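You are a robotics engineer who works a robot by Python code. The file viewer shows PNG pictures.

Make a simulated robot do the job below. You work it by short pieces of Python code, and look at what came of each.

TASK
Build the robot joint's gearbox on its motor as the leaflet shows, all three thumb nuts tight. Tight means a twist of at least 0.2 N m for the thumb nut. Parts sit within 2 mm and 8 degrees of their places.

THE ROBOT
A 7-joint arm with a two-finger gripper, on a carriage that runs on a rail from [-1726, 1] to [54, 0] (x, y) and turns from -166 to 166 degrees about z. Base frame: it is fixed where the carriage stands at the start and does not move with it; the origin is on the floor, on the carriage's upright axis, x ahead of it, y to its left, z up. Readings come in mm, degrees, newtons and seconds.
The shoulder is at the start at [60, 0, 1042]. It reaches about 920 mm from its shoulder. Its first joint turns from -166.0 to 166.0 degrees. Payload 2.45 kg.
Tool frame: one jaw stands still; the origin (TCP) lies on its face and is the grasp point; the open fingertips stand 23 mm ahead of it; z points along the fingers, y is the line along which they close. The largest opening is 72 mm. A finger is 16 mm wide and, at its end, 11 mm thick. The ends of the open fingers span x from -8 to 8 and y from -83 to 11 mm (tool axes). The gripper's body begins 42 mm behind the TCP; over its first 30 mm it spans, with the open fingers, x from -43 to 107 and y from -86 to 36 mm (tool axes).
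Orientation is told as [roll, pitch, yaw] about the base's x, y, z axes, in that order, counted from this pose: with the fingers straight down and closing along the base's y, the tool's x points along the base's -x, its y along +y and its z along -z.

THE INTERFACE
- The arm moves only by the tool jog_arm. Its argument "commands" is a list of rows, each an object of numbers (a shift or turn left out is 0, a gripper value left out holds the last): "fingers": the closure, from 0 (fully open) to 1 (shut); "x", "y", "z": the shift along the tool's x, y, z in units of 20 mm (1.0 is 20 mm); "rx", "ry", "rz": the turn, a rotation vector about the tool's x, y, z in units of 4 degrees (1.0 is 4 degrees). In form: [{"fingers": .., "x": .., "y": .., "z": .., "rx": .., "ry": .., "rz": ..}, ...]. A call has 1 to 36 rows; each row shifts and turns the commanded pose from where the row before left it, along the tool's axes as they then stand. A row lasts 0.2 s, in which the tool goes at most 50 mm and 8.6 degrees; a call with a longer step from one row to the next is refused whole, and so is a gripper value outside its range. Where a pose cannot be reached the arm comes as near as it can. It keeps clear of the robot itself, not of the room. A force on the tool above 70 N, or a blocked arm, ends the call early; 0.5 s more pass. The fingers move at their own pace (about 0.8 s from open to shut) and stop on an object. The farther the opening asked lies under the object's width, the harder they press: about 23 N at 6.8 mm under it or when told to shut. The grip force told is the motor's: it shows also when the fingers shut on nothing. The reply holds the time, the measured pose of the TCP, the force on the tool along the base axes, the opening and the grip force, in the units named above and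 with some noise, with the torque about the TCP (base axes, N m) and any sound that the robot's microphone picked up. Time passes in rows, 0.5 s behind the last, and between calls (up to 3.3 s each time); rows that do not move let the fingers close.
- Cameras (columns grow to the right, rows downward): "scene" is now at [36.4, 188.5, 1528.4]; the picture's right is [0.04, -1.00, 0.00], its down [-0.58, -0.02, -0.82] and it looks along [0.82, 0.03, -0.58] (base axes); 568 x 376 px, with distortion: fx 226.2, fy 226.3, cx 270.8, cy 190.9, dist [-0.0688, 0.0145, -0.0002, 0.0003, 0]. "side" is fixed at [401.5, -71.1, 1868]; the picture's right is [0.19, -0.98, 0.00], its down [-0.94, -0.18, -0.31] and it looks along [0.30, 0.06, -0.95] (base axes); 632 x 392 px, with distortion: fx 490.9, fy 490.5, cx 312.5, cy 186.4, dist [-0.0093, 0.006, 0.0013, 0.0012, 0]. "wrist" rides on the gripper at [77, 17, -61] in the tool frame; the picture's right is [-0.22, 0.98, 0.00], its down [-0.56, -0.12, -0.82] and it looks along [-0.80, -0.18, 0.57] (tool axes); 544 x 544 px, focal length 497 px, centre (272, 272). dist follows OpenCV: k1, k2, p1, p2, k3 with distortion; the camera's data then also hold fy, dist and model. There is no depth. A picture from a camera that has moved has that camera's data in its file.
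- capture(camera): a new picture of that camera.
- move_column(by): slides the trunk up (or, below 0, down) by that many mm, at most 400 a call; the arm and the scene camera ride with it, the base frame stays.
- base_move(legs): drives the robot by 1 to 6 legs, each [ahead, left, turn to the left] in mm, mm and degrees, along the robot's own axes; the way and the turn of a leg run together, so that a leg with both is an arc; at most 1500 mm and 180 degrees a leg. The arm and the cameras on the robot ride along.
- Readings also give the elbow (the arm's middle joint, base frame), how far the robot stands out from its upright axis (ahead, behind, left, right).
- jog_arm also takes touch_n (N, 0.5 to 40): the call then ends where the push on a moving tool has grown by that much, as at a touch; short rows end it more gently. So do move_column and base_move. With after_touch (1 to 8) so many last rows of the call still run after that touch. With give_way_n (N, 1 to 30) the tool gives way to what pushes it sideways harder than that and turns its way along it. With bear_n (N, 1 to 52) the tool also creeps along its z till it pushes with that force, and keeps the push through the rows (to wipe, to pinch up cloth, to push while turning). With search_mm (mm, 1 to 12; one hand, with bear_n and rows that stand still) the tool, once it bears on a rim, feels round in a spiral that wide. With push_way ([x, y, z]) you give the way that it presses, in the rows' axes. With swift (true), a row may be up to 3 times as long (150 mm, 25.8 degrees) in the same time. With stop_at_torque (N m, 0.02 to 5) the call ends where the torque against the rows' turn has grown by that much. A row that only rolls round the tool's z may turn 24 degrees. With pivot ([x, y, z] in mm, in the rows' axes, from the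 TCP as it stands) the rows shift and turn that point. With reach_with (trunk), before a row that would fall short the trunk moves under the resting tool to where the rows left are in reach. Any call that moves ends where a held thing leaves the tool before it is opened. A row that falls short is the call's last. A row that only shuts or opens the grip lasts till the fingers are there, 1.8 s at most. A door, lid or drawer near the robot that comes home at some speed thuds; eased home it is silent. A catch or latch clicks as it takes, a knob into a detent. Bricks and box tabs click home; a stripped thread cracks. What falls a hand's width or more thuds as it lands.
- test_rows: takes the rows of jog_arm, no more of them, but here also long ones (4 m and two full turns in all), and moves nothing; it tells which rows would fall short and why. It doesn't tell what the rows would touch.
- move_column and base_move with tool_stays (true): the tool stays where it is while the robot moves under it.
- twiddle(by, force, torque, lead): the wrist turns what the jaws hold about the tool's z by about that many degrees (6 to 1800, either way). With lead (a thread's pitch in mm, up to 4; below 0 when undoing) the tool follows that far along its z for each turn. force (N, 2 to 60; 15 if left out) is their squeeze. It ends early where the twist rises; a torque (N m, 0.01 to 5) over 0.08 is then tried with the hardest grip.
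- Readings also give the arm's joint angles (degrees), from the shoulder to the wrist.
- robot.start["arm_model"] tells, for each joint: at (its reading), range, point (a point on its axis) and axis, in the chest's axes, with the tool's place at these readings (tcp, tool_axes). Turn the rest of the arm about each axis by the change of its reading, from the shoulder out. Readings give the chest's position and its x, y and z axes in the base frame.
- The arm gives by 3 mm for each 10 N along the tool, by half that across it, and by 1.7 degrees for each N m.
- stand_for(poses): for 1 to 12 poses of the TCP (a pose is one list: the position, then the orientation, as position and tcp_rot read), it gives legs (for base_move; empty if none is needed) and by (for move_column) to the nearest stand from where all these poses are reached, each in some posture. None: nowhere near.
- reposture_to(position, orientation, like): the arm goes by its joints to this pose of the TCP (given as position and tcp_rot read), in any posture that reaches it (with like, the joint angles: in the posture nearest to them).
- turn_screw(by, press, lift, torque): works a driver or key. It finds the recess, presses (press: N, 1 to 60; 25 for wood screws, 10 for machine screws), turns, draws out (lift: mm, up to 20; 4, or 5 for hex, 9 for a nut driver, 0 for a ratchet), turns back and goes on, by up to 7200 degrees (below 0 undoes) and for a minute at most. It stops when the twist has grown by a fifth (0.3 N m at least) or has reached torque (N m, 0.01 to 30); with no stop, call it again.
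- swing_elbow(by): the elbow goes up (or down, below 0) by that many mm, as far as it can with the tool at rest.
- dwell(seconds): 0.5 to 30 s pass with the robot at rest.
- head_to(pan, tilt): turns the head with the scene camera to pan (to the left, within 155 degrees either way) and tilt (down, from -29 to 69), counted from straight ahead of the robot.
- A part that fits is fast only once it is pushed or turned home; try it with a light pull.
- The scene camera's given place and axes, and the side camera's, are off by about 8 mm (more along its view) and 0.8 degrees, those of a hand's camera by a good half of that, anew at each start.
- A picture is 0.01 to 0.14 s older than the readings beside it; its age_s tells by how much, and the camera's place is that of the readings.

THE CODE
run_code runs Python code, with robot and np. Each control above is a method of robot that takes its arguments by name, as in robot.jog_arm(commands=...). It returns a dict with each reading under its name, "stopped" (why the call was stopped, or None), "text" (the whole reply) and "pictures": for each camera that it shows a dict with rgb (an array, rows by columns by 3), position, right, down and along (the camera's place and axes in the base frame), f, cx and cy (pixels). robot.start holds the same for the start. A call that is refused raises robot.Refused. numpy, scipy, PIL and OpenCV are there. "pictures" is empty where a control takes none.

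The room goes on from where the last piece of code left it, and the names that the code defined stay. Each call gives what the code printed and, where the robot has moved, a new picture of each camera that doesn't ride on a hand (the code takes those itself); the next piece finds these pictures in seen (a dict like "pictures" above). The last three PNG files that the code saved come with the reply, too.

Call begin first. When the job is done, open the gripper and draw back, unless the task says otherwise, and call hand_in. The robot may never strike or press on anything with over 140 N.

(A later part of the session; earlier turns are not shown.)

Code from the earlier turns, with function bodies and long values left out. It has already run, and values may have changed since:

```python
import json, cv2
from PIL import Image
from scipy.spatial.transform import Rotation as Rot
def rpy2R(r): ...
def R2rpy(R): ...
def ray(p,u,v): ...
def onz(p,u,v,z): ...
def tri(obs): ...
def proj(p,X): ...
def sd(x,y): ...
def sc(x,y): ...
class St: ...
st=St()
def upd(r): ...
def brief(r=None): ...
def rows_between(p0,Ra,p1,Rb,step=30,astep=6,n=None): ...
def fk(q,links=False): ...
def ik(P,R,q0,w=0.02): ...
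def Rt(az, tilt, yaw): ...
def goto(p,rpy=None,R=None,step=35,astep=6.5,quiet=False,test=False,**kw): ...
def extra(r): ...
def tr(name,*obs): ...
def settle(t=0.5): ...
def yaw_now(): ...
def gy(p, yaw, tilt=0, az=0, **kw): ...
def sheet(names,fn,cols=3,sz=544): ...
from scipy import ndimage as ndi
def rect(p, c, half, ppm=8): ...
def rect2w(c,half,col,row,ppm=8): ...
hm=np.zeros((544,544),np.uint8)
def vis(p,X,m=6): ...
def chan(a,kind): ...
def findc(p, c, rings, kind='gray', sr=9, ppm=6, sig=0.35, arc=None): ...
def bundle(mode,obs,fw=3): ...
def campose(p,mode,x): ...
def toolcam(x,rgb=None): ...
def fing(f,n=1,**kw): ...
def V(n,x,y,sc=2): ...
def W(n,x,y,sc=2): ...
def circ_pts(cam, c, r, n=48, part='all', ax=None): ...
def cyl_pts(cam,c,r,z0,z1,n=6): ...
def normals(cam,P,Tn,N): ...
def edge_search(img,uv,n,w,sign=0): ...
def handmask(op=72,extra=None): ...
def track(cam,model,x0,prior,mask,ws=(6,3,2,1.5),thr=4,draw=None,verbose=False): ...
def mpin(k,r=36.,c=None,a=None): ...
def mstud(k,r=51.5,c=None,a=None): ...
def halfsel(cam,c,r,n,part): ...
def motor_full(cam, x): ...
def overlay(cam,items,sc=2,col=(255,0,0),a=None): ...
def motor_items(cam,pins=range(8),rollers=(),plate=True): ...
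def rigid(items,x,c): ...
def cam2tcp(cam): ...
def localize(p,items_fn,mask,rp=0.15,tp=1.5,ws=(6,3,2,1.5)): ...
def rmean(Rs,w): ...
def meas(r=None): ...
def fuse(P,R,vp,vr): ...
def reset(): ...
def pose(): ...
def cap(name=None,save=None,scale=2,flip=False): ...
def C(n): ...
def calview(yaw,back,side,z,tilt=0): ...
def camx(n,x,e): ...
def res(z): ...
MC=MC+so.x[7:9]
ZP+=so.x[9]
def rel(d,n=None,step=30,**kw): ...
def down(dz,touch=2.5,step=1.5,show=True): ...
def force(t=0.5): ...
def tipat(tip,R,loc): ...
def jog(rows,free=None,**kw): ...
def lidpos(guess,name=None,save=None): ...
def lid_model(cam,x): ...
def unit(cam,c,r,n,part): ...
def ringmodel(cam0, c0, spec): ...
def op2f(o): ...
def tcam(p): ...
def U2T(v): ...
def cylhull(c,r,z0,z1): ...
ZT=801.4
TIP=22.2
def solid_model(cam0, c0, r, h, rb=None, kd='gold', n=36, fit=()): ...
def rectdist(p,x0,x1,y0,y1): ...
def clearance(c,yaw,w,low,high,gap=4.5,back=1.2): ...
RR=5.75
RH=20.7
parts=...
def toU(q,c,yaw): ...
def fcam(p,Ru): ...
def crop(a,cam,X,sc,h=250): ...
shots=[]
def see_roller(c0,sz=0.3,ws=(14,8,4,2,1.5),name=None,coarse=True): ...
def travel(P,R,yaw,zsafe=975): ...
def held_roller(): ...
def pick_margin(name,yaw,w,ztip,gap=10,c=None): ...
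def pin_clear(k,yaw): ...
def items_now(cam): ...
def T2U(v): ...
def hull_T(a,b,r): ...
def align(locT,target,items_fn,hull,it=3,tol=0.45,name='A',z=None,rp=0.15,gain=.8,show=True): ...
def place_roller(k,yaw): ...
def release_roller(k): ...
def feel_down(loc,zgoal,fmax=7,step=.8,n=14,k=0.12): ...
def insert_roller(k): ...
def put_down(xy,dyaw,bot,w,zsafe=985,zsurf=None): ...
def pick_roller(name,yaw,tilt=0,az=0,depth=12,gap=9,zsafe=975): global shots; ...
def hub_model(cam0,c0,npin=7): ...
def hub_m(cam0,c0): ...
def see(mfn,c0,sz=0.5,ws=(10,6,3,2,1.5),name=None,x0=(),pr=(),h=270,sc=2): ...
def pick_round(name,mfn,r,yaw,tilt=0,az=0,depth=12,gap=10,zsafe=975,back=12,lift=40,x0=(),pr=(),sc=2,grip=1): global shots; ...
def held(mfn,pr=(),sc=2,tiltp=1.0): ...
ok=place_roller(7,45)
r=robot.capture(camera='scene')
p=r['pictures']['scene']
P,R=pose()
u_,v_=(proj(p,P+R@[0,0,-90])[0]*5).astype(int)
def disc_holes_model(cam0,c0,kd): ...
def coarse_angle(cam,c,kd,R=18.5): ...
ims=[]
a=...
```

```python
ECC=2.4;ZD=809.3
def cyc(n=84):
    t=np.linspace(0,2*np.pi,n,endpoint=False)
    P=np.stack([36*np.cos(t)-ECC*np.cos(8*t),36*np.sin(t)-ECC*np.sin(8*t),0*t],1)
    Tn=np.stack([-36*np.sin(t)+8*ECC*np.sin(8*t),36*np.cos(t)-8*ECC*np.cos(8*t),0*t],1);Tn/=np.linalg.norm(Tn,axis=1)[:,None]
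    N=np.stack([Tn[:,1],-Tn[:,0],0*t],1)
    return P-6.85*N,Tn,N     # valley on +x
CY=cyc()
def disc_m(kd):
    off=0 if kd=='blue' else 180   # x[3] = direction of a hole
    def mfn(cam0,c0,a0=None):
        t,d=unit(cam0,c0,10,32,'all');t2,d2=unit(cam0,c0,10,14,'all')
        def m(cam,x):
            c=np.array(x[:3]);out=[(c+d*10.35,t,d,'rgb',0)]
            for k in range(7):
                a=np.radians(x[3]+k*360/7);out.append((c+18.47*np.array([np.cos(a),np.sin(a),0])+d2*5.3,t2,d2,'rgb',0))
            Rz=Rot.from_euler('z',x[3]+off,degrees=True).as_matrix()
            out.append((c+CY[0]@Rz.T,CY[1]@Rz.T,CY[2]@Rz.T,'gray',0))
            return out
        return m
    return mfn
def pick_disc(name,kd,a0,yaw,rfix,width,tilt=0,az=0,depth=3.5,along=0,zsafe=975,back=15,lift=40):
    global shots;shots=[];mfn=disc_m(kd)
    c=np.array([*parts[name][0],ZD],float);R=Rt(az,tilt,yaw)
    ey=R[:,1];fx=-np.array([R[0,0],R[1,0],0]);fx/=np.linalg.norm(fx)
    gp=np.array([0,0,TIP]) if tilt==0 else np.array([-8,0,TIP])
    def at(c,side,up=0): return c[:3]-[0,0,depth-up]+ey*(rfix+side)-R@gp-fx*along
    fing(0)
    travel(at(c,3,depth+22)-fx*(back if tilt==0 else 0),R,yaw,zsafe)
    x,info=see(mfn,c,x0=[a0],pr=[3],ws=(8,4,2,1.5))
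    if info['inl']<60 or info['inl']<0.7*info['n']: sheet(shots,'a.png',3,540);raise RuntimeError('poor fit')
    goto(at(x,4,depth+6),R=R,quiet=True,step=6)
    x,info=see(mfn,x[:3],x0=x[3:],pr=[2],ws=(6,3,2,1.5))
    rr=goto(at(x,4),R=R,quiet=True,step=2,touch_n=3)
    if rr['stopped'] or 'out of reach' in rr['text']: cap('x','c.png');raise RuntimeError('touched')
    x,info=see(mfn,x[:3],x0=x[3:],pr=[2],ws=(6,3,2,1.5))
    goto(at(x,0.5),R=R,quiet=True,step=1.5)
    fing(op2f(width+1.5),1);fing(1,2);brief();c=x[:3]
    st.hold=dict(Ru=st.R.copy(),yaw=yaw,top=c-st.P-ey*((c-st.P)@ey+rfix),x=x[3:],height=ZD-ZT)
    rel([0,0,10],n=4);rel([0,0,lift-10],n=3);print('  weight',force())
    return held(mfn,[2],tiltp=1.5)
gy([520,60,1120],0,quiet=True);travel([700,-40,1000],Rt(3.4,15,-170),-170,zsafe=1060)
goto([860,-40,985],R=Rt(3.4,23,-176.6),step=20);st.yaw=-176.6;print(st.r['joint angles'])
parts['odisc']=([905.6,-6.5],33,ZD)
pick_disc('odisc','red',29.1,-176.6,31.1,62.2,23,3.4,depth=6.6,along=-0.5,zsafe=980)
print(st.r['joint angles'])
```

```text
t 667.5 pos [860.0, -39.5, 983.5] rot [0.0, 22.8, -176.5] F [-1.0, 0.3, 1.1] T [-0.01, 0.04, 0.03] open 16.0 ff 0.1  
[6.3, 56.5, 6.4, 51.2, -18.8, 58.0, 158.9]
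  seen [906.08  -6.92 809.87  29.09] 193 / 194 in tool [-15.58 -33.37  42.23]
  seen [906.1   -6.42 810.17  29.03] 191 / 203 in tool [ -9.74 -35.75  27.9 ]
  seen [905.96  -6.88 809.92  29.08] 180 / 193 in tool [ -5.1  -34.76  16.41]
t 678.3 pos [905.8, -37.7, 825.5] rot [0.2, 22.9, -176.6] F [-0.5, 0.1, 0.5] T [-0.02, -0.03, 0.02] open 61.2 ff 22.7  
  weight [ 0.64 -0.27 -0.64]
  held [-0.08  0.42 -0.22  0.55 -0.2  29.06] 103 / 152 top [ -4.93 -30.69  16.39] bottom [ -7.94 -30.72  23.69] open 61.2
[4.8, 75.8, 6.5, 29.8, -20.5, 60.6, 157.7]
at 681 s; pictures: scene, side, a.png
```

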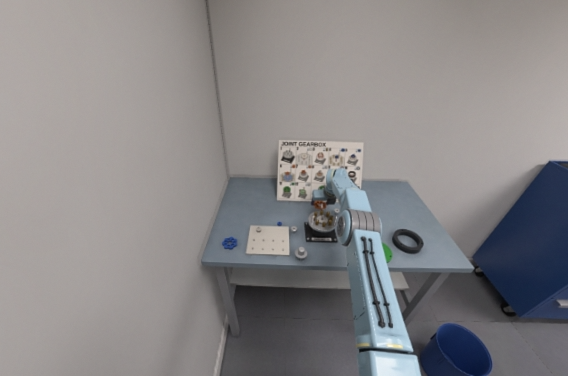

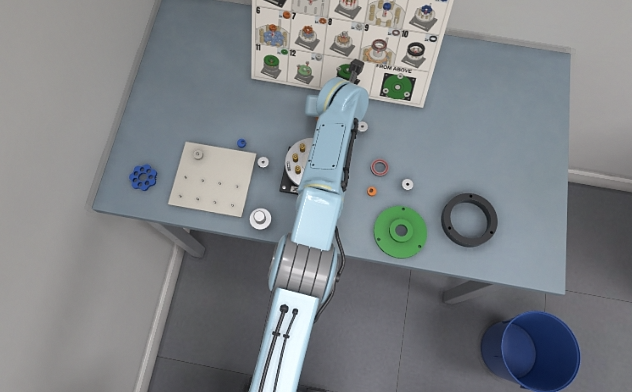

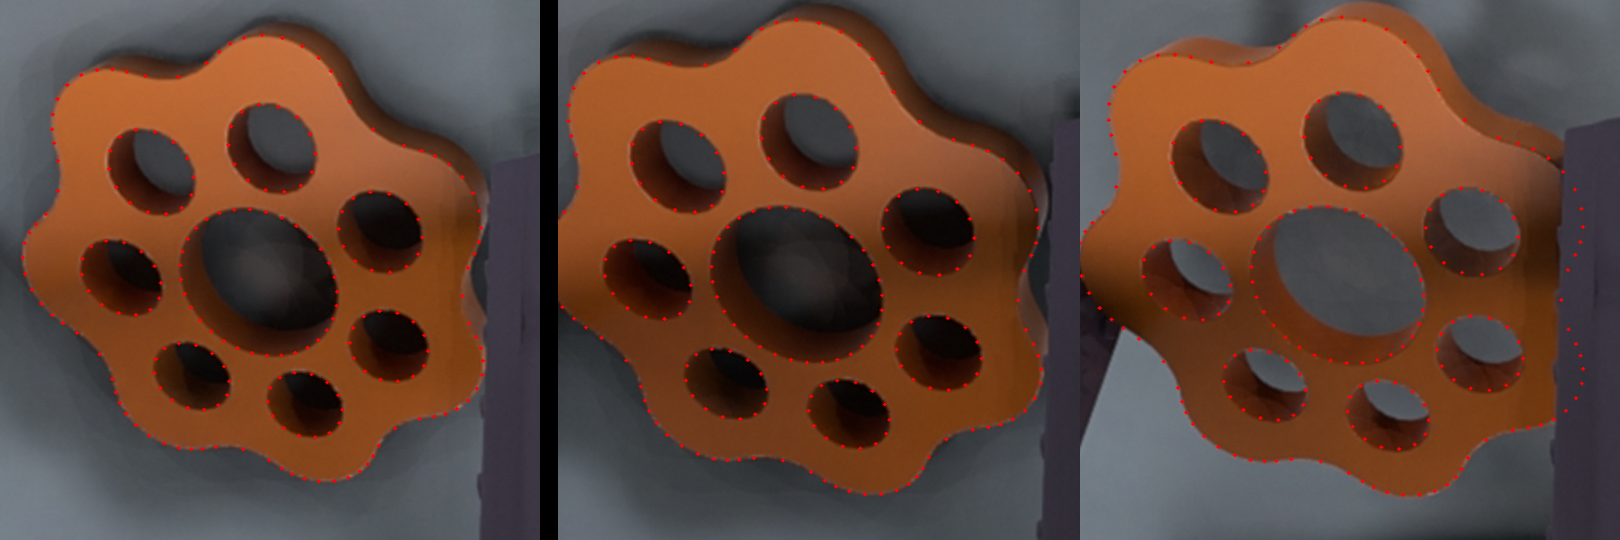

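```python
goto([897,-40,950],step=15,quiet=True);goto([880,-40,985],step=15,quiet=True)
c=put_down([643,-25],0,st.hold['bot'],62.2,zsafe=985)
parts['odisc']=(c[:2],33,ZD);print(st.r['joint angles'])
NR=12.25
def nut_m(cam0,c0):
    t,d=unit(cam0,c0,12,48,'all');t2,d2=unit(cam0,c0,3,20,'all')
    def m(cam,x):
        c=np.array(x[:3]);out=[(c+d2*3.2,t2,d2,'gray',1)]
        P=[];Tn=[];N=[]
        for k in range(12):
            a=np.radians(x[3]+30*k);n_=np.array([np.cos(a),np.sin(a),0]);t_=np.array([-n_[1],n_[0],0])
            for s_ in(-2,-.7,.7,2): P.append(c+n_*(x[4] if len(x)>4 else NR)+t_*s_);Tn.append(t_);N.append(n_)
        out.append((np.array(P),np.array(Tn),np.array(N),'gray',0))
        return out
    return m
ims=[]
for nm,n in(('n1','S3'),('n1','M2'),('n2','S5'),('n3','S7'),('n3','K9')):
    cam=C(n);c0=[*parts[nm][0],822.2];best=None
    for a0 in(0,10,20):
        m=nut_m(cam,c0);x,info=track(cam,m,[*c0,a0,12.2],[2,2,.2,10,1],handmask(),ws=(4,2,1.5,1.5))
        sc_=np.abs(info['e']).mean()
        if best is None or sc_<best[0]: best=(sc_,x)
    print(nm,n,best);ims.append(crop(overlay(cam,m(cam,best[1]),6),cam,best[1][:3],6,250))
sheet(ims,'a.png',3,500)
```

```text
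down at [643.58 -25.39 801.46] [-0.08  0.11 -0.04] True
[12.4, 39.2, 5.9, 114.5, 17.4, 4.9, 148.5]
n1 S3 (np.float64(0.23291713325911859), array([770.43, 117.9 , 822.21,  -0.67,  12.24]))
n1 M2 (np.float64(0.19443260878169605), array([771.04, 117.97, 822.22,  -1.02,  12.47]))
n2 S5 (np.float64(0.2135005830753451), array([898.16, -89.06, 822.21,  28.48,  12.21]))
n3 S7 (np.float64(0.21597623203123958), array([ 776.97, -209.9 ,  822.21,   30.91,   12.23]))
n3 K9 (np.float64(0.2647709357430979), array([ 777.41, -209.25,  822.22,   31.28,   12.12]))
at 696 s; pictures: scene, side, c.png, a.png
```

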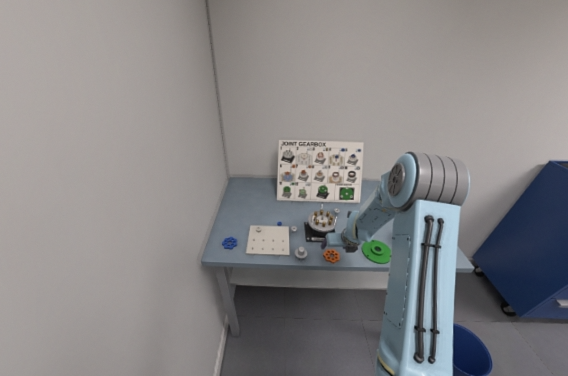

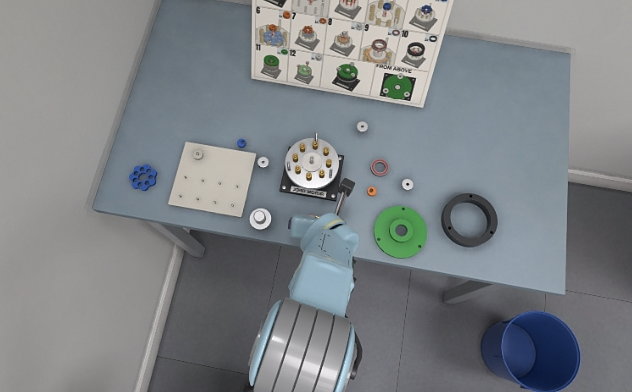

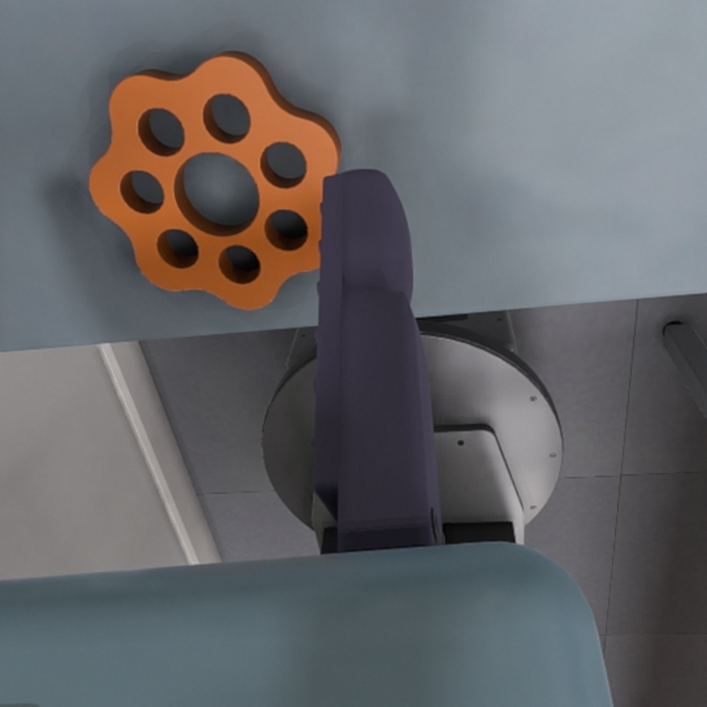

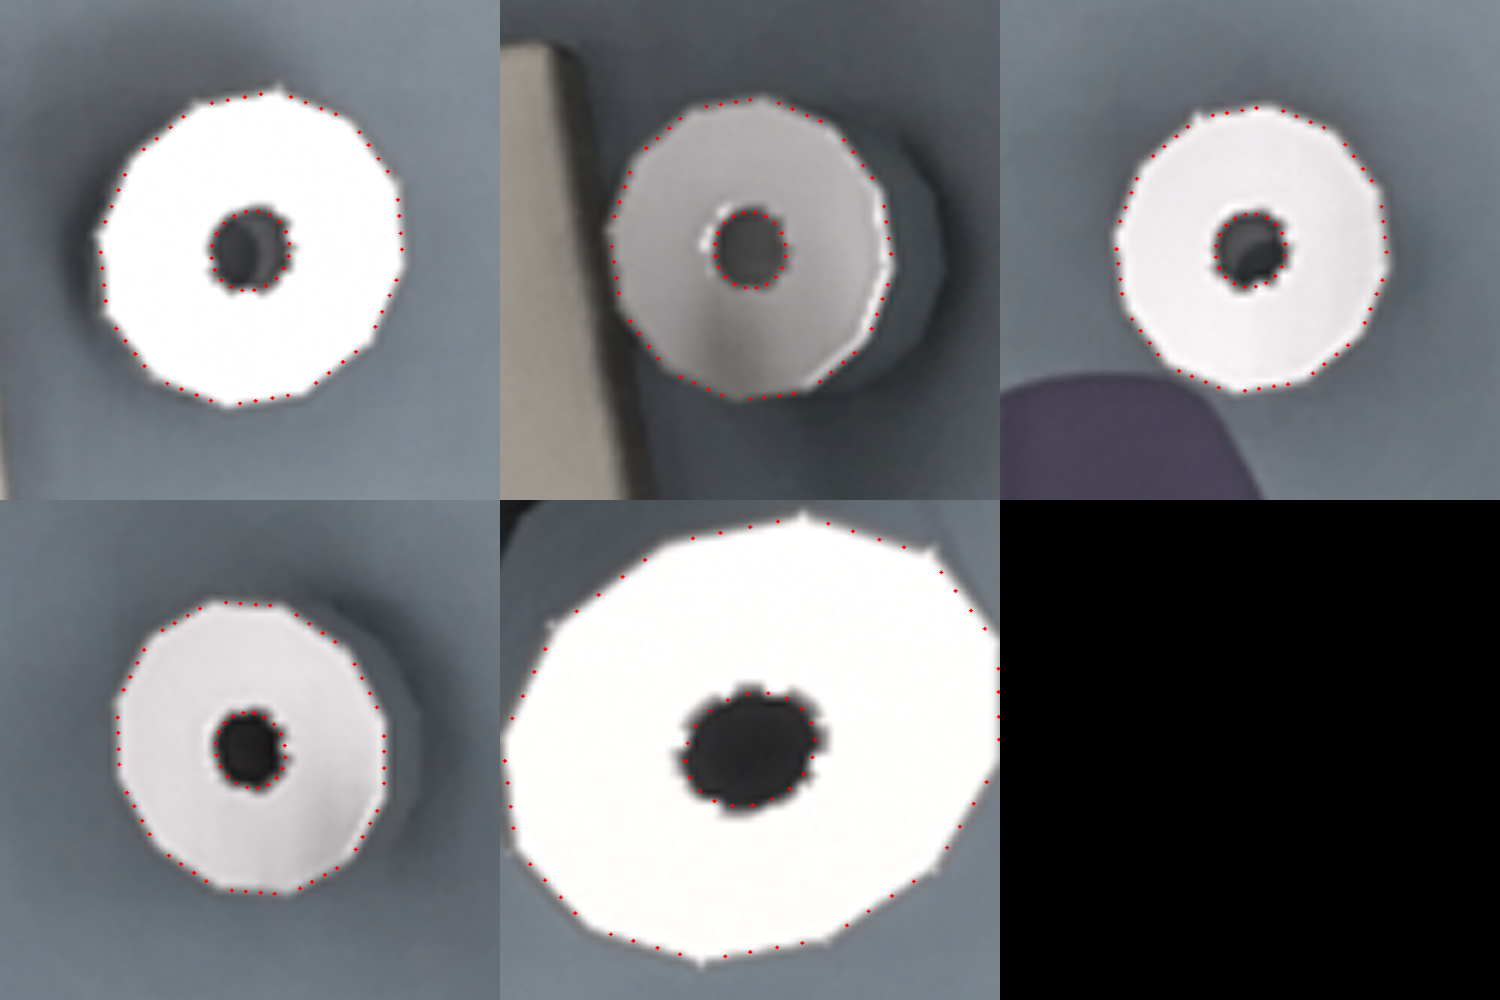

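```python
NR=12.2
travel([860,-100,980],Rt(-1.5,24,-181.5),-181.5,zsafe=985);print(st.r['joint angles'])
parts['n2']=([898.2,-89.3],13,822.2)
pick_round('n2',nut_m,NR,-181.5,24,-1.5,depth=9,zsafe=950,x0=[28.5],pr=[3],sc=3)
goto([880,-100,960],step=15,quiet=True)
c=put_down([655,-108],8,st.hold['bot'],24.4,zsafe=975)
parts['n2']=(c[:2],13,822.2);print(st.r['joint angles'])
```

```text
[3.8, 57.4, -11.3, 50.8, 0.7, 57.7, 149.8]
  seen [897.74 -90.41 822.09  28.93] 50 / 58 in tool [ -7.34 -18.25  38.05]
  seen [898.03 -90.02 822.27  28.88] 42 / 43 in tool [  0.69 -16.48  13.78]
t 709.9 pos [890.5, -102.1, 834.8] rot [0.1, 24.2, 178.6] F [-0.2, -0.9, 0.7] T [0.01, -0.02, -0.03] open 24.1 ff 23.3  
  weight [-0.21 -0.86 -0.19]
  held [-0.13  0.1   0.07 -1.28 -0.36 28.04] 32 / 33 top [  0.87 -12.11  14.02] bottom [ -8.02 -12.26  32.9 ] open 24.1
  down at [ 655.4  -108.02  801.64] [ 0.35 -0.29  0.09] True
[22.5, 40.1, 8.9, 110.1, 20.6, 10.2, 132.1]
at 726 s; pictures: scene, side, a.png, c.png
```

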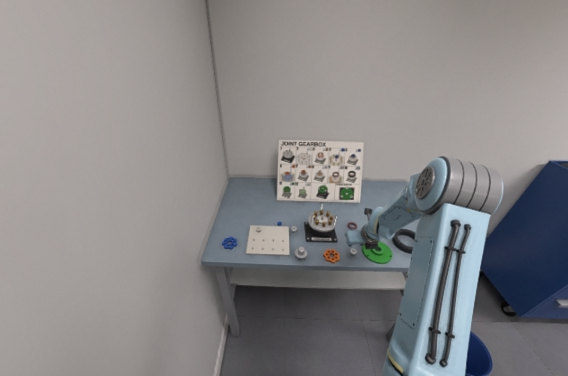

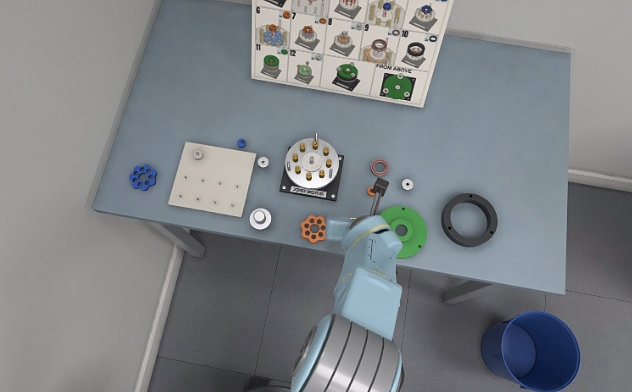

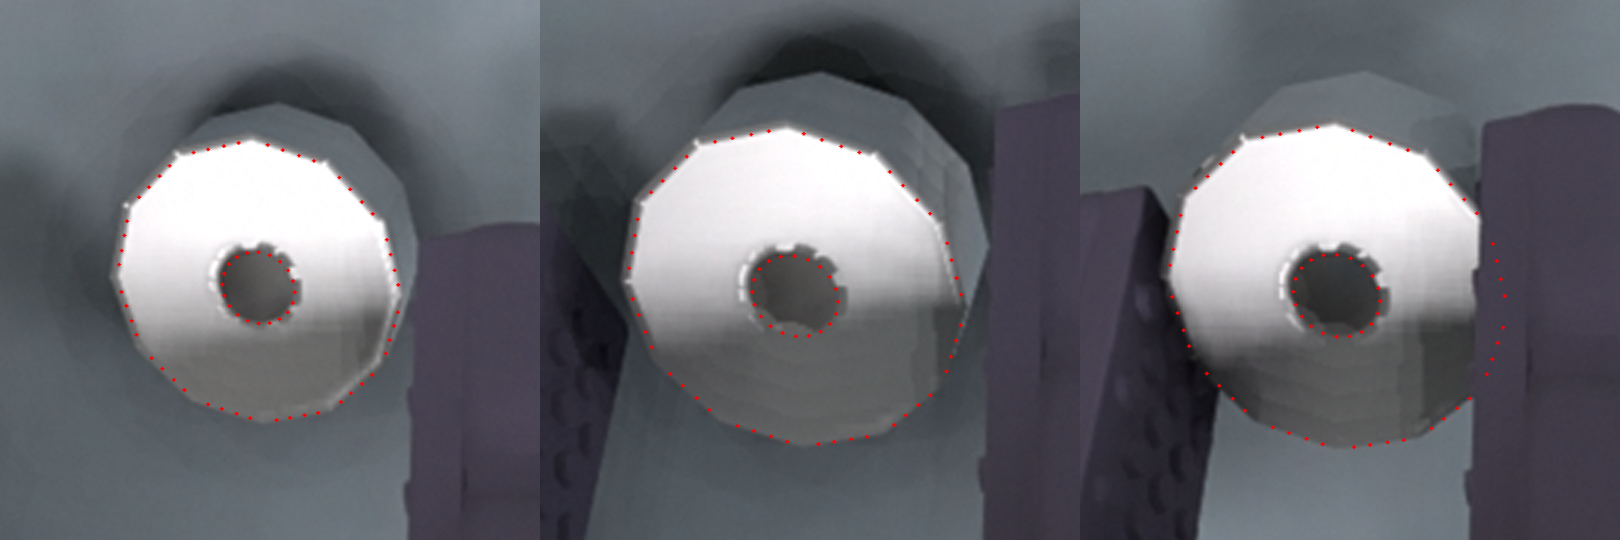

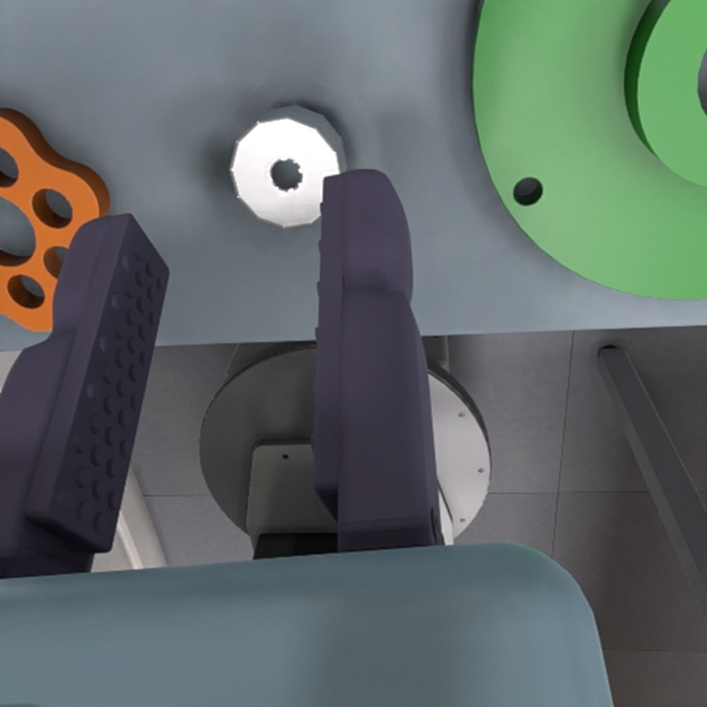

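```python
fing(0.3)
travel([790,-22,962],Rt(0,32,-176),-176,zsafe=985);settle();print(st.r['joint angles'])
p=cap('D1','a.png',1.6)
def items_now(cam):
    out=[(*circ_pts(cam,[*MC,ZP],57.5,120,'far'),'rgb',0)]
    for k in range(8):
        out.append((*circ_pts(cam,[*mpin(k),ZP+RH],RR,14,'far'),'gold',-1))
        out.append((*cyl_pts(cam,mpin(k),RR,ZP+10,ZP+19,2),'gold',-1))
    return out
c2,x,info=localize(p,items_now,handmask(st.r['opening']));print(x,info['inl'],info['n'])
ims=[rect(c2,[*MC,903],12,30),rect(c2,[*MC,880],12,30)]
travel([818,160,865],Rt(12,28,-168),-168,zsafe=975);settle();p=cap('D2');cam=C(p)
ims.append(rect(cam,[814,180,809.5],12,30));ims.append(rect(C('K9'),[751.3,-134.5,809.5],12,30))
sheet(ims,'b.png',2,720)
```

```text
[-3.9, 43.6, -9.7, 85.7, 15.3, 23.0, 151.0]
[-1.32 -0.47  0.    0.41 -0.52 -0.08] 108 113
at 736 s; pictures: scene, side, a.png, b.png
```

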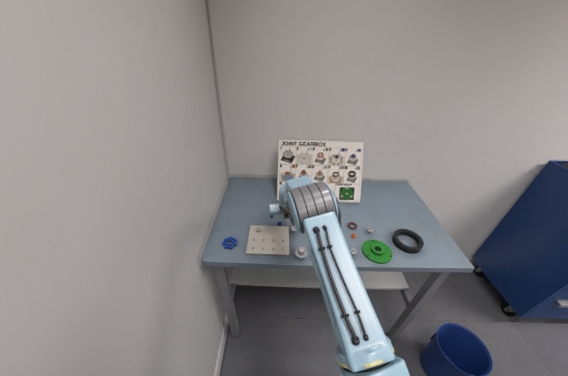

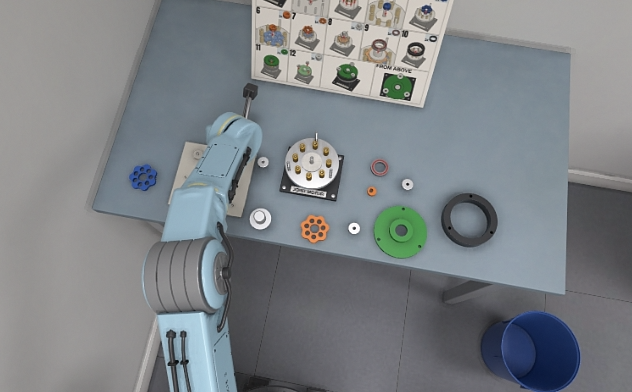

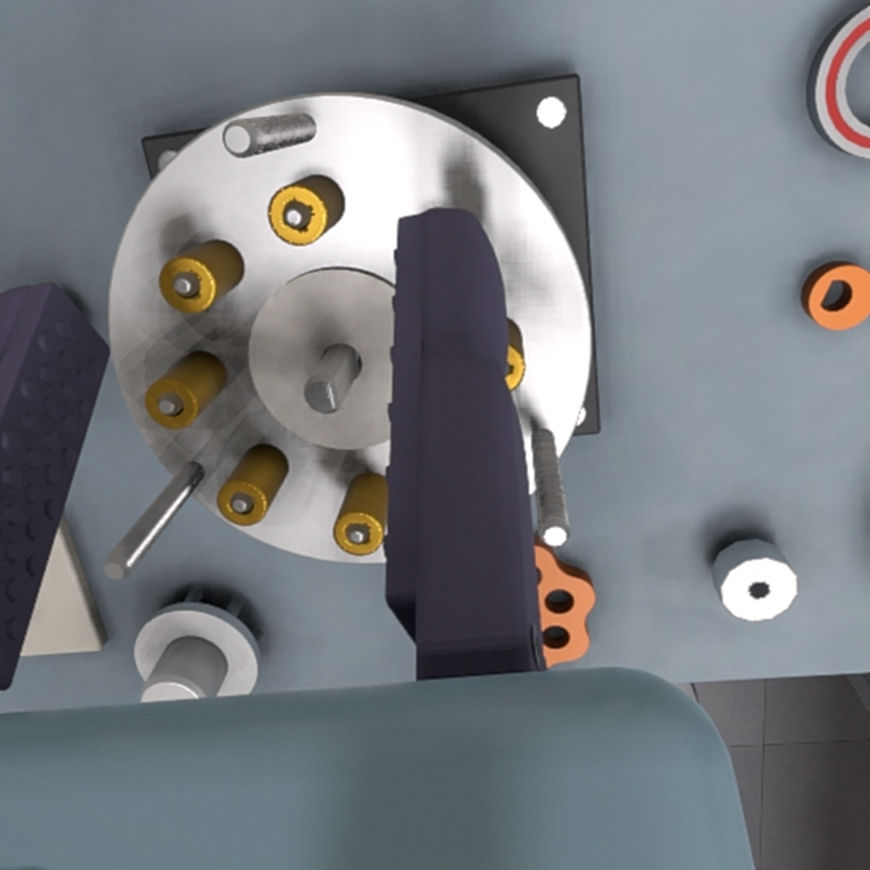

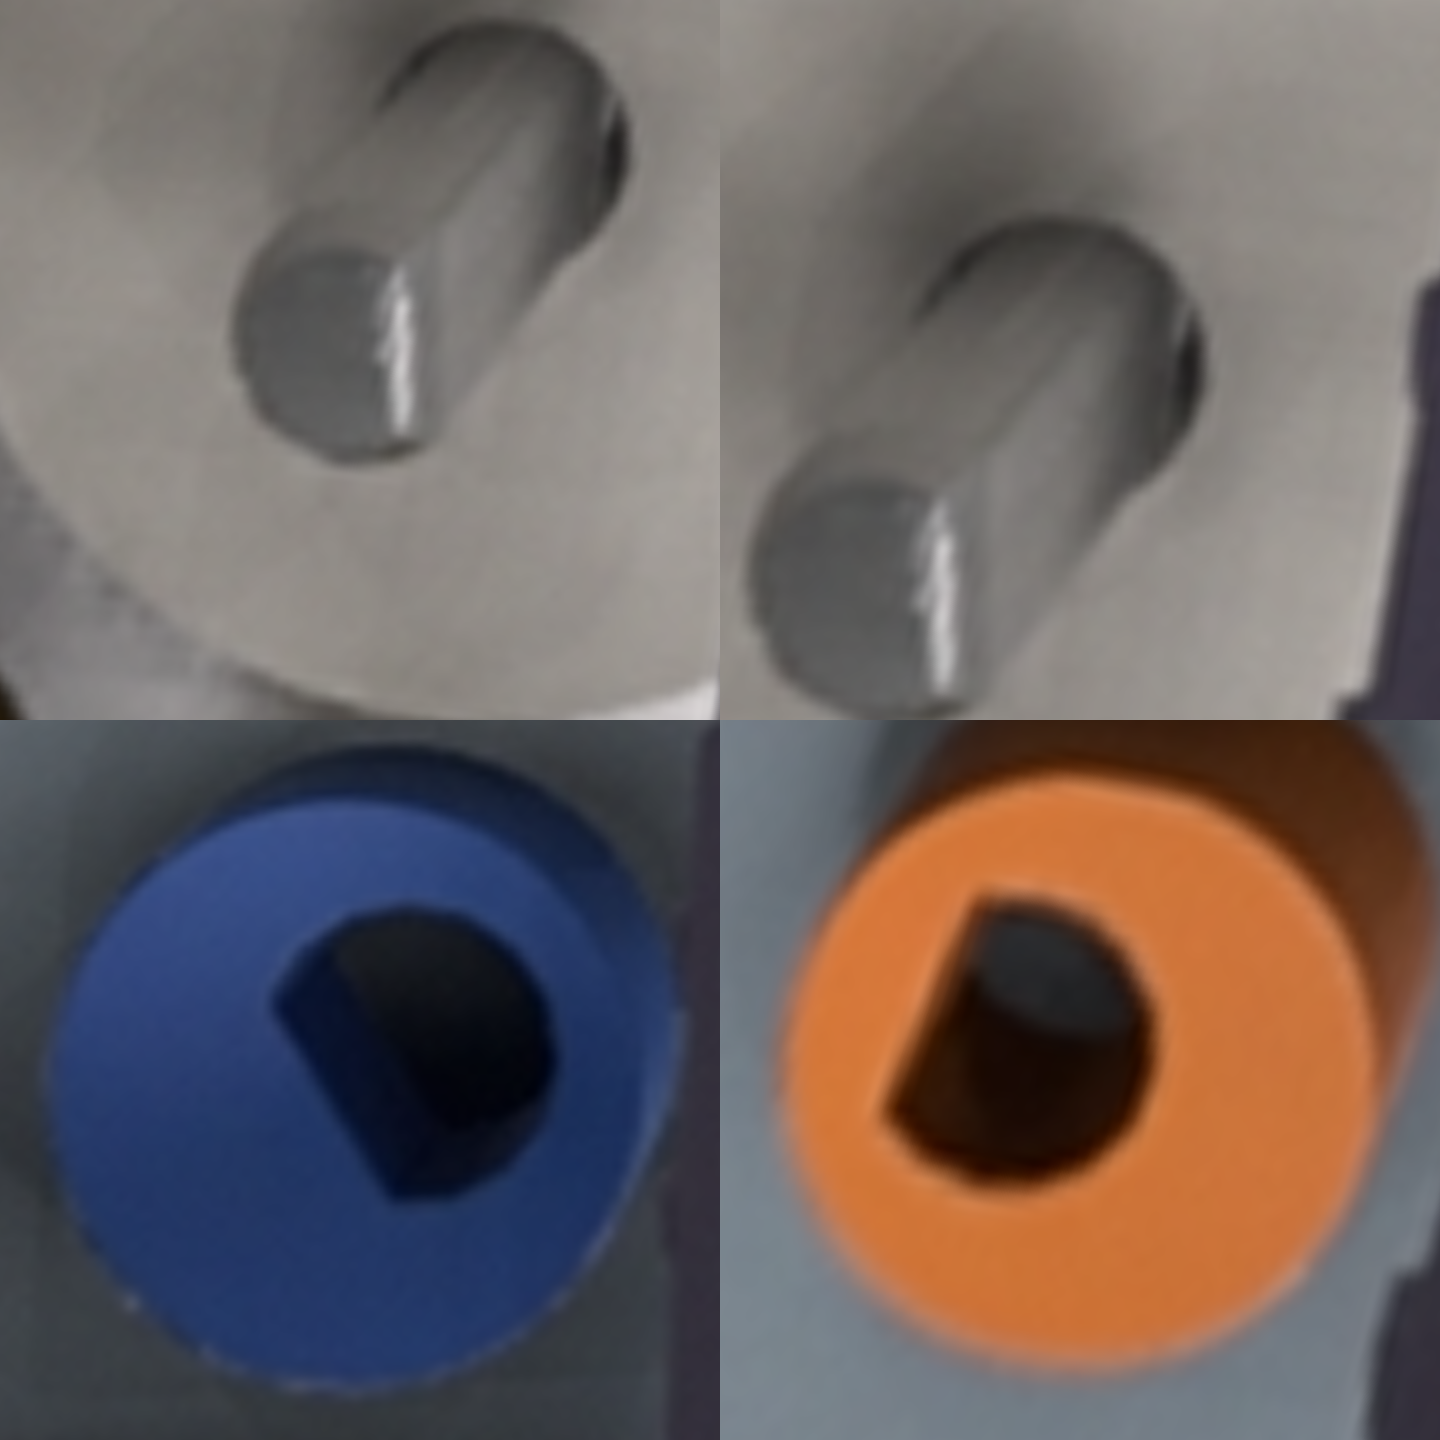

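```python
CRAD=9.85
def cam_m(sg,kd):
    def mfn(cam0,c0):
        t,d=unit(cam0,c0,10,48,'all');tn,dn=unit(cam0,c0,10,48,'near')
        def m(cam,x):
            c=np.array(x[:3]);a=np.radians(x[3]);n=np.array([np.cos(a),np.sin(a),0]);tt=np.array([-n[1],n[0],0]);hc=c-sg*ECC*n
            out=[(c+d*CRAD,t,d,'rgb',0)]
            th=a+np.radians(np.linspace(62,298,22));dd=np.stack([np.cos(th),np.sin(th),0*th],1);td=np.stack([-np.sin(th),np.cos(th),0*th],1)
            out.append((hc+dd*(x[4] if len(x)>4 else 4.9),td,dd,'rgb',0))
            s_=np.linspace(-3.1,3.1,10)[:,None]
            out.append((hc+n*(x[5] if len(x)>5 else FL)+tt*s_,np.tile(tt,(10,1)),np.tile(n,(10,1)),'rgb',0))
            return out
        return m
    return mfn
FL=2.9
for n,c0,sg,a0 in(('D2',[814,180.3,809.6],1,121),('K9',[751.3,-134.5,809.6],-1,66),('D1',[751.3,-134.5,809.6],-1,66)):
    cam=C(n);m=cam_m(sg,'')(cam,c0);x,info=track(cam,m,[*c0,a0,4.9,2.9],[2,2,1,5,1,1],handmask(50));print(n,x,info['inl'],info['n'])
parts['bcam']=([814,180.3],10,809.6)
goto([800,168,900],R=Rt(0,0,-171.5),step=12,astep=4);st.yaw=-171.5;print(st.r['joint angles'])
pick_round('bcam',cam_m(1,'blue'),CRAD,-171.5,depth=6,zsafe=880,back=0,x0=[121],pr=[4],sc=4,lift=30);print(st.r['joint angles'])
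```

```text
D2 [813.51 180.41 809.62 122.67   4.92   2.98] 72 73
K9 [ 751.64 -134.55  809.6    67.26    4.75    3.08] 80 80
D1 [ 750.82 -133.84  809.33   66.23    4.79    3.  ] 66 66
t 737.9 pos [800.4, 167.5, 899.8] rot [-0.1, 0.0, -171.5] F [-0.5, -0.2, 0.1] T [0.0, 0.0, 0.03] open 50.0 ff 0.0  
[-20.5, 68.3, -22.5, 40.4, -4.0, 88.1, 151.2]
  seen [814.26 180.36 808.85 122.07] 80 / 80 in tool [  0.35 -16.64  38.92]
  seen [814.33 180.31 808.73 121.38] 66 / 69 in tool [ -0.03 -13.16  16.46]
t 746.2 pos [816.5, 169.8, 824.8] rot [-0.1, 0.0, -171.5] F [0.2, 0.1, -0.2] T [0.0, -0.01, -0.01] open 18.6 ff 22.9  
  weight [ 0.27 -0.37 -0.2 ]
  held [  0.56   0.06   0.54   0.58   0.03 120.  ] 37 / 41 top [-0.56 -9.79 15.66] bottom [-0.48 -9.79 22.99] open 18.6
[-18.6, 76.2, -22.6, 30.2, -4.0, 90.4, 151.8]
at 749 s; pictures: scene, side, a.png
```

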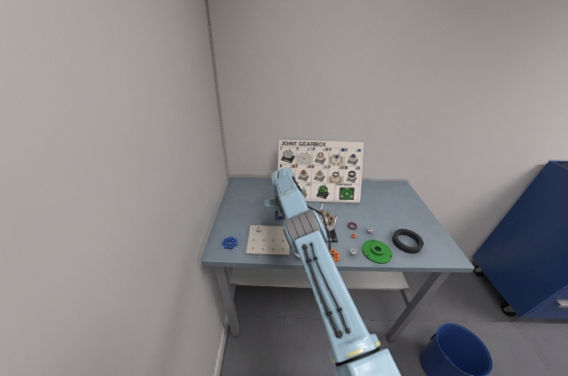

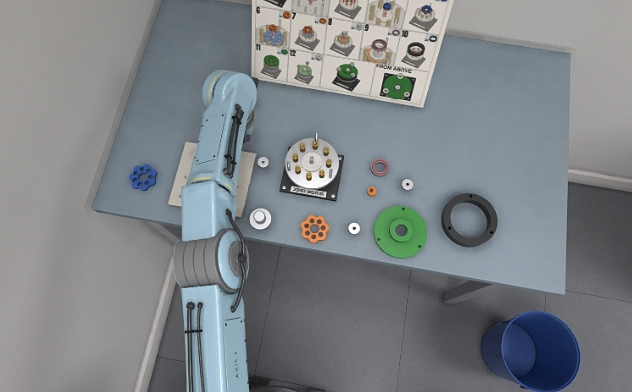

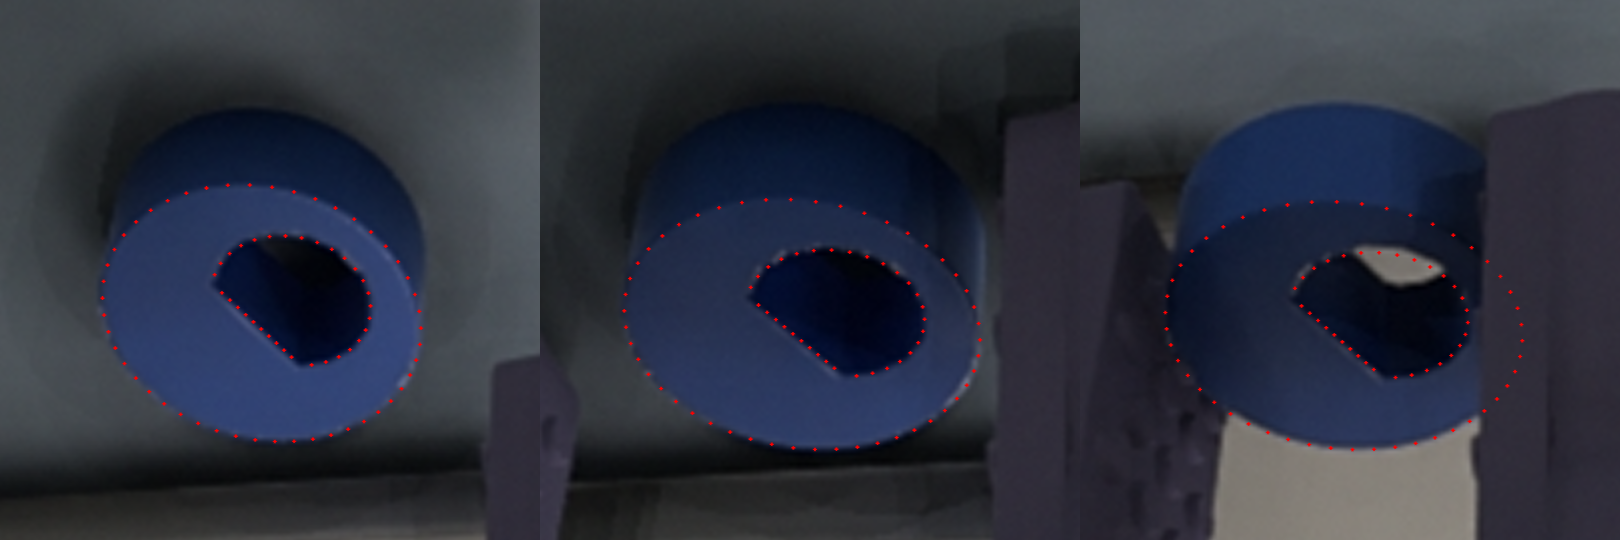

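```python
def cam_m(sg,kd,hh=8.2):
    def mfn(cam0,c0):
        t,d=unit(cam0,c0,10,64,'all');tn,dn=unit(cam0,c0,10,64,'near')
        def m(cam,x):
            c=np.array(x[:3]);a=np.radians(x[3]);n=np.array([np.cos(a),np.sin(a),0]);tt=np.array([-n[1],n[0],0]);hc=c-sg*ECC*n
            out=[(c+d*CRAD,t,d,'rgb',0),(c-[0,0,x[4] if len(x)>4 else hh]+dn*CRAD,tn,dn,'rgb',0)]
            th=a+np.radians(np.linspace(62,298,22));dd=np.stack([np.cos(th),np.sin(th),0*th],1);td=np.stack([-np.sin(th),np.cos(th),0*th],1)
            out.append((hc+dd*4.9,td,dd,'rgb',0))
            s_=np.linspace(-3.1,3.1,12)[:,None]
            out.append((hc+n*3.0+tt*s_,np.tile(tt,(12,1)),np.tile(n,(12,1)),'rgb',0))
            return out
        return m
    return mfn
def refit(mfn,r,pr=(),sc=4,tiltp=.7,thr=2,yoff=.25):
    h=st.hold;settle();p=cap('held');cam=fcam(p,h['Ru']);ey=h['Ru'][:,1];ex=np.cross(ey,[0,0,1.])
    c0=h['Ru']@np.array([h['topT'][0],-(r-yoff),h['topT'][2]]);m0=mfn(cam,c0)
    def geo(x):
        c=c0+ex*x[0]+ey*x[1]+[0,0,x[2]];return c,Rot.from_rotvec(ey*x[3]+ex*x[4],degrees=True).as_matrix()
    def m(cam,x):
        c,Rr=geo(x);return [((P-c)@Rr.T+c,t,N,k,s_) for P,t,N,k,s_ in m0(cam,[*c,*x[5:]])]
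    x,info=track(cam,m,[0,0,0,0,0,*h['x']],[1,.15,.6,tiltp,.6*tiltp,*pr],cv2.dilate(hm,np.ones((3,3),np.uint8)),ws=(4,3,2,1.5),thr=thr)
    c,Rr=geo(x);h['topT']=h['Ru'].T@c;h['Rr']=Rr;h['x']=x[5:];h['bot']=h['Ru'].T@(c+Rr@[0,0,-h['height']])
    print('  held',x,info['inl'],'/',info['n'],'top',h['topT'],'open',st.r['opening'])
    Image.fromarray(crop(overlay(cam,m(cam,x),sc),cam,c-[0,0,3],sc,400)).save('a.png');return x
h=st.hold;h['height']=8.2;h['x']=[121,8.2]
goto([790,165,900],step=15,quiet=True)
dy=270-121;R=Rot.from_euler('z',dy,degrees=True).as_matrix()@h['Ru']
travel(np.array([MC[0],MC[1]-ECC,930])-R@h['bot'],R,h['yaw']+dy,zsafe=975)
refit(cam_m(1,''),CRAD,[4,1])
```

```text
held [  0.17  -0.16  -0.06   1.68  -0.22 122.03   7.77] 87 / 93 top [-0.73 -9.76 15.73] open 18.6
at 758 s; pictures: scene, side, a.png
```

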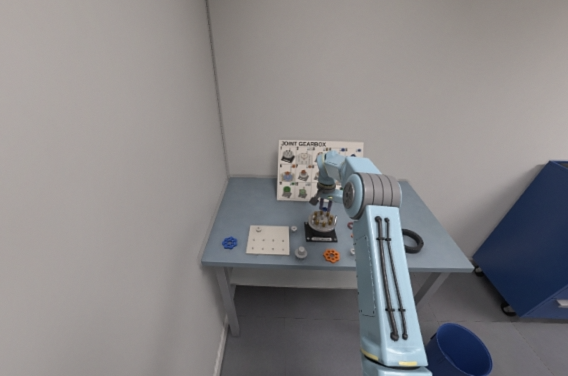

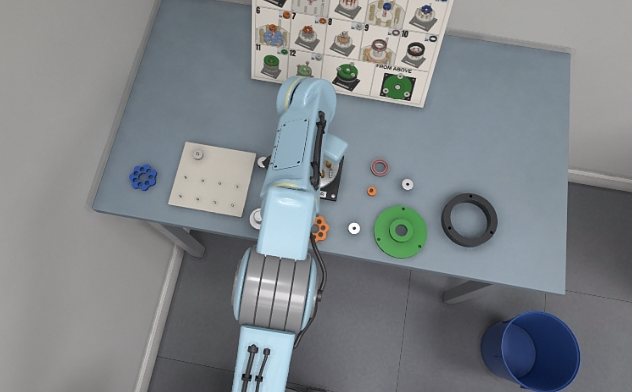

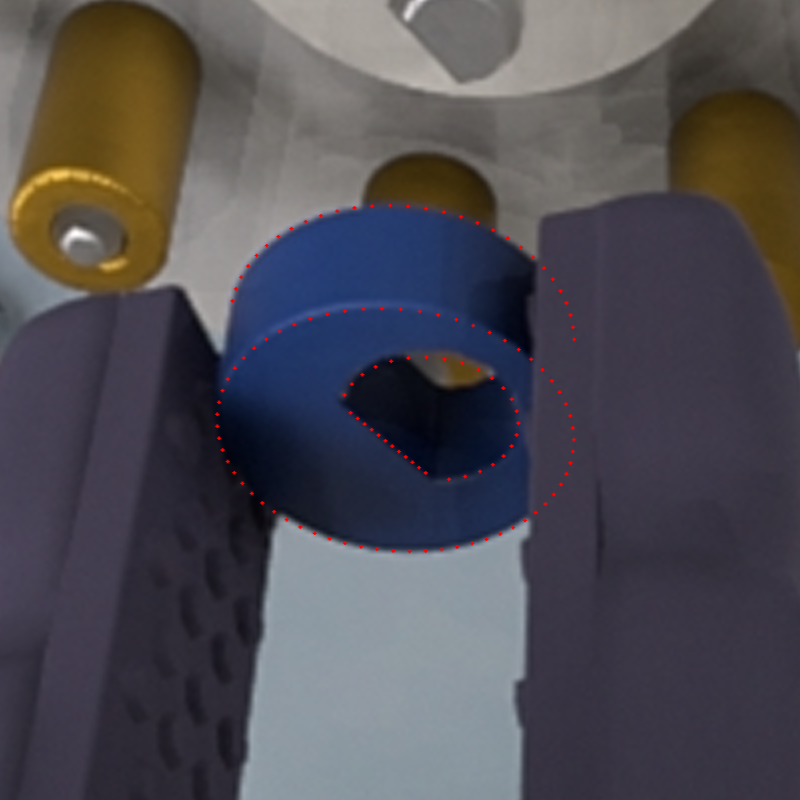

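```python
def items_now(cam):
    out=[(*circ_pts(cam,[*MC,ZP],57.5,140,'far'),'rgb',0)]
    for k in range(8):
        out.append((*circ_pts(cam,[*mpin(k),ZP+RH],RR,12,'far'),'gold',-1))
        out.append((*cyl_pts(cam,mpin(k),RR,ZP+10,ZP+19,2),'gold',-1))
    return out
def cam_hole(sg,ang):
    h=st.hold;a=np.radians(ang);return h['topT']+h['Ru'].T@(np.array([-sg*ECC*np.cos(a),-sg*ECC*np.sin(a),-8.0]))
ang=121.5;hole=cam_hole(1,ang);print(hole)
dy=270-ang;R=Rot.from_euler('z',dy,degrees=True).as_matrix()@h['Ru'];st.yaw=h['yaw']+dy
hull=hull_T(h['topT'],h['topT']+[0,0,8.5],10.5)
goto(np.array([*MC,925])-R@hole,R=R,step=5,quiet=True)
Q,e,_=align(hole,MC,items_now,hull,it=2,tol=.6,show=False)
goto(np.array([*MC,907])-R@hole,R=R,step=5,quiet=True)
Q,e,_=align(hole,MC,items_now,hull,it=4,z=907,tol=.4)
```

```text
[ 0.21 -7.55 23.73]
  held at [769.65   5.99 925.16] err [-0.39 -1.16] rpy [ -1.04  -0.4  -23.01] corr [-0.08 -1.38  0.27] inl 57 / 64
  held at [769.72   5.01 925.24] err [-0.47 -0.19] rpy [ -1.03  -0.34 -23.  ] corr [-0.36 -0.41  0.35] inl 59 / 66
  held at [768.92   4.42 907.71] err [0.33 0.41] rpy [  0.64   0.24 -22.96] corr [ 0.11  0.73 -0.56] inl 61 / 76
  held at [768.89   5.38 906.68] err [ 0.37 -0.55] rpy [  0.71   0.26 -22.99] corr [ 0.4  -0.37  0.3 ] inl 68 / 84
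  held at [768.94   4.33 906.69] err [0.31 0.5 ] rpy [  0.69   0.28 -22.96] corr [0.35 0.22 0.38] inl 61 / 78
  held at [769.65   5.34 907.33] err [-0.4  -0.51] rpy [  0.66   0.16 -23.04] corr [-0.22 -0.67 -0.01] inl 56 / 74
at 765 s; pictures: scene, side, b.png
```

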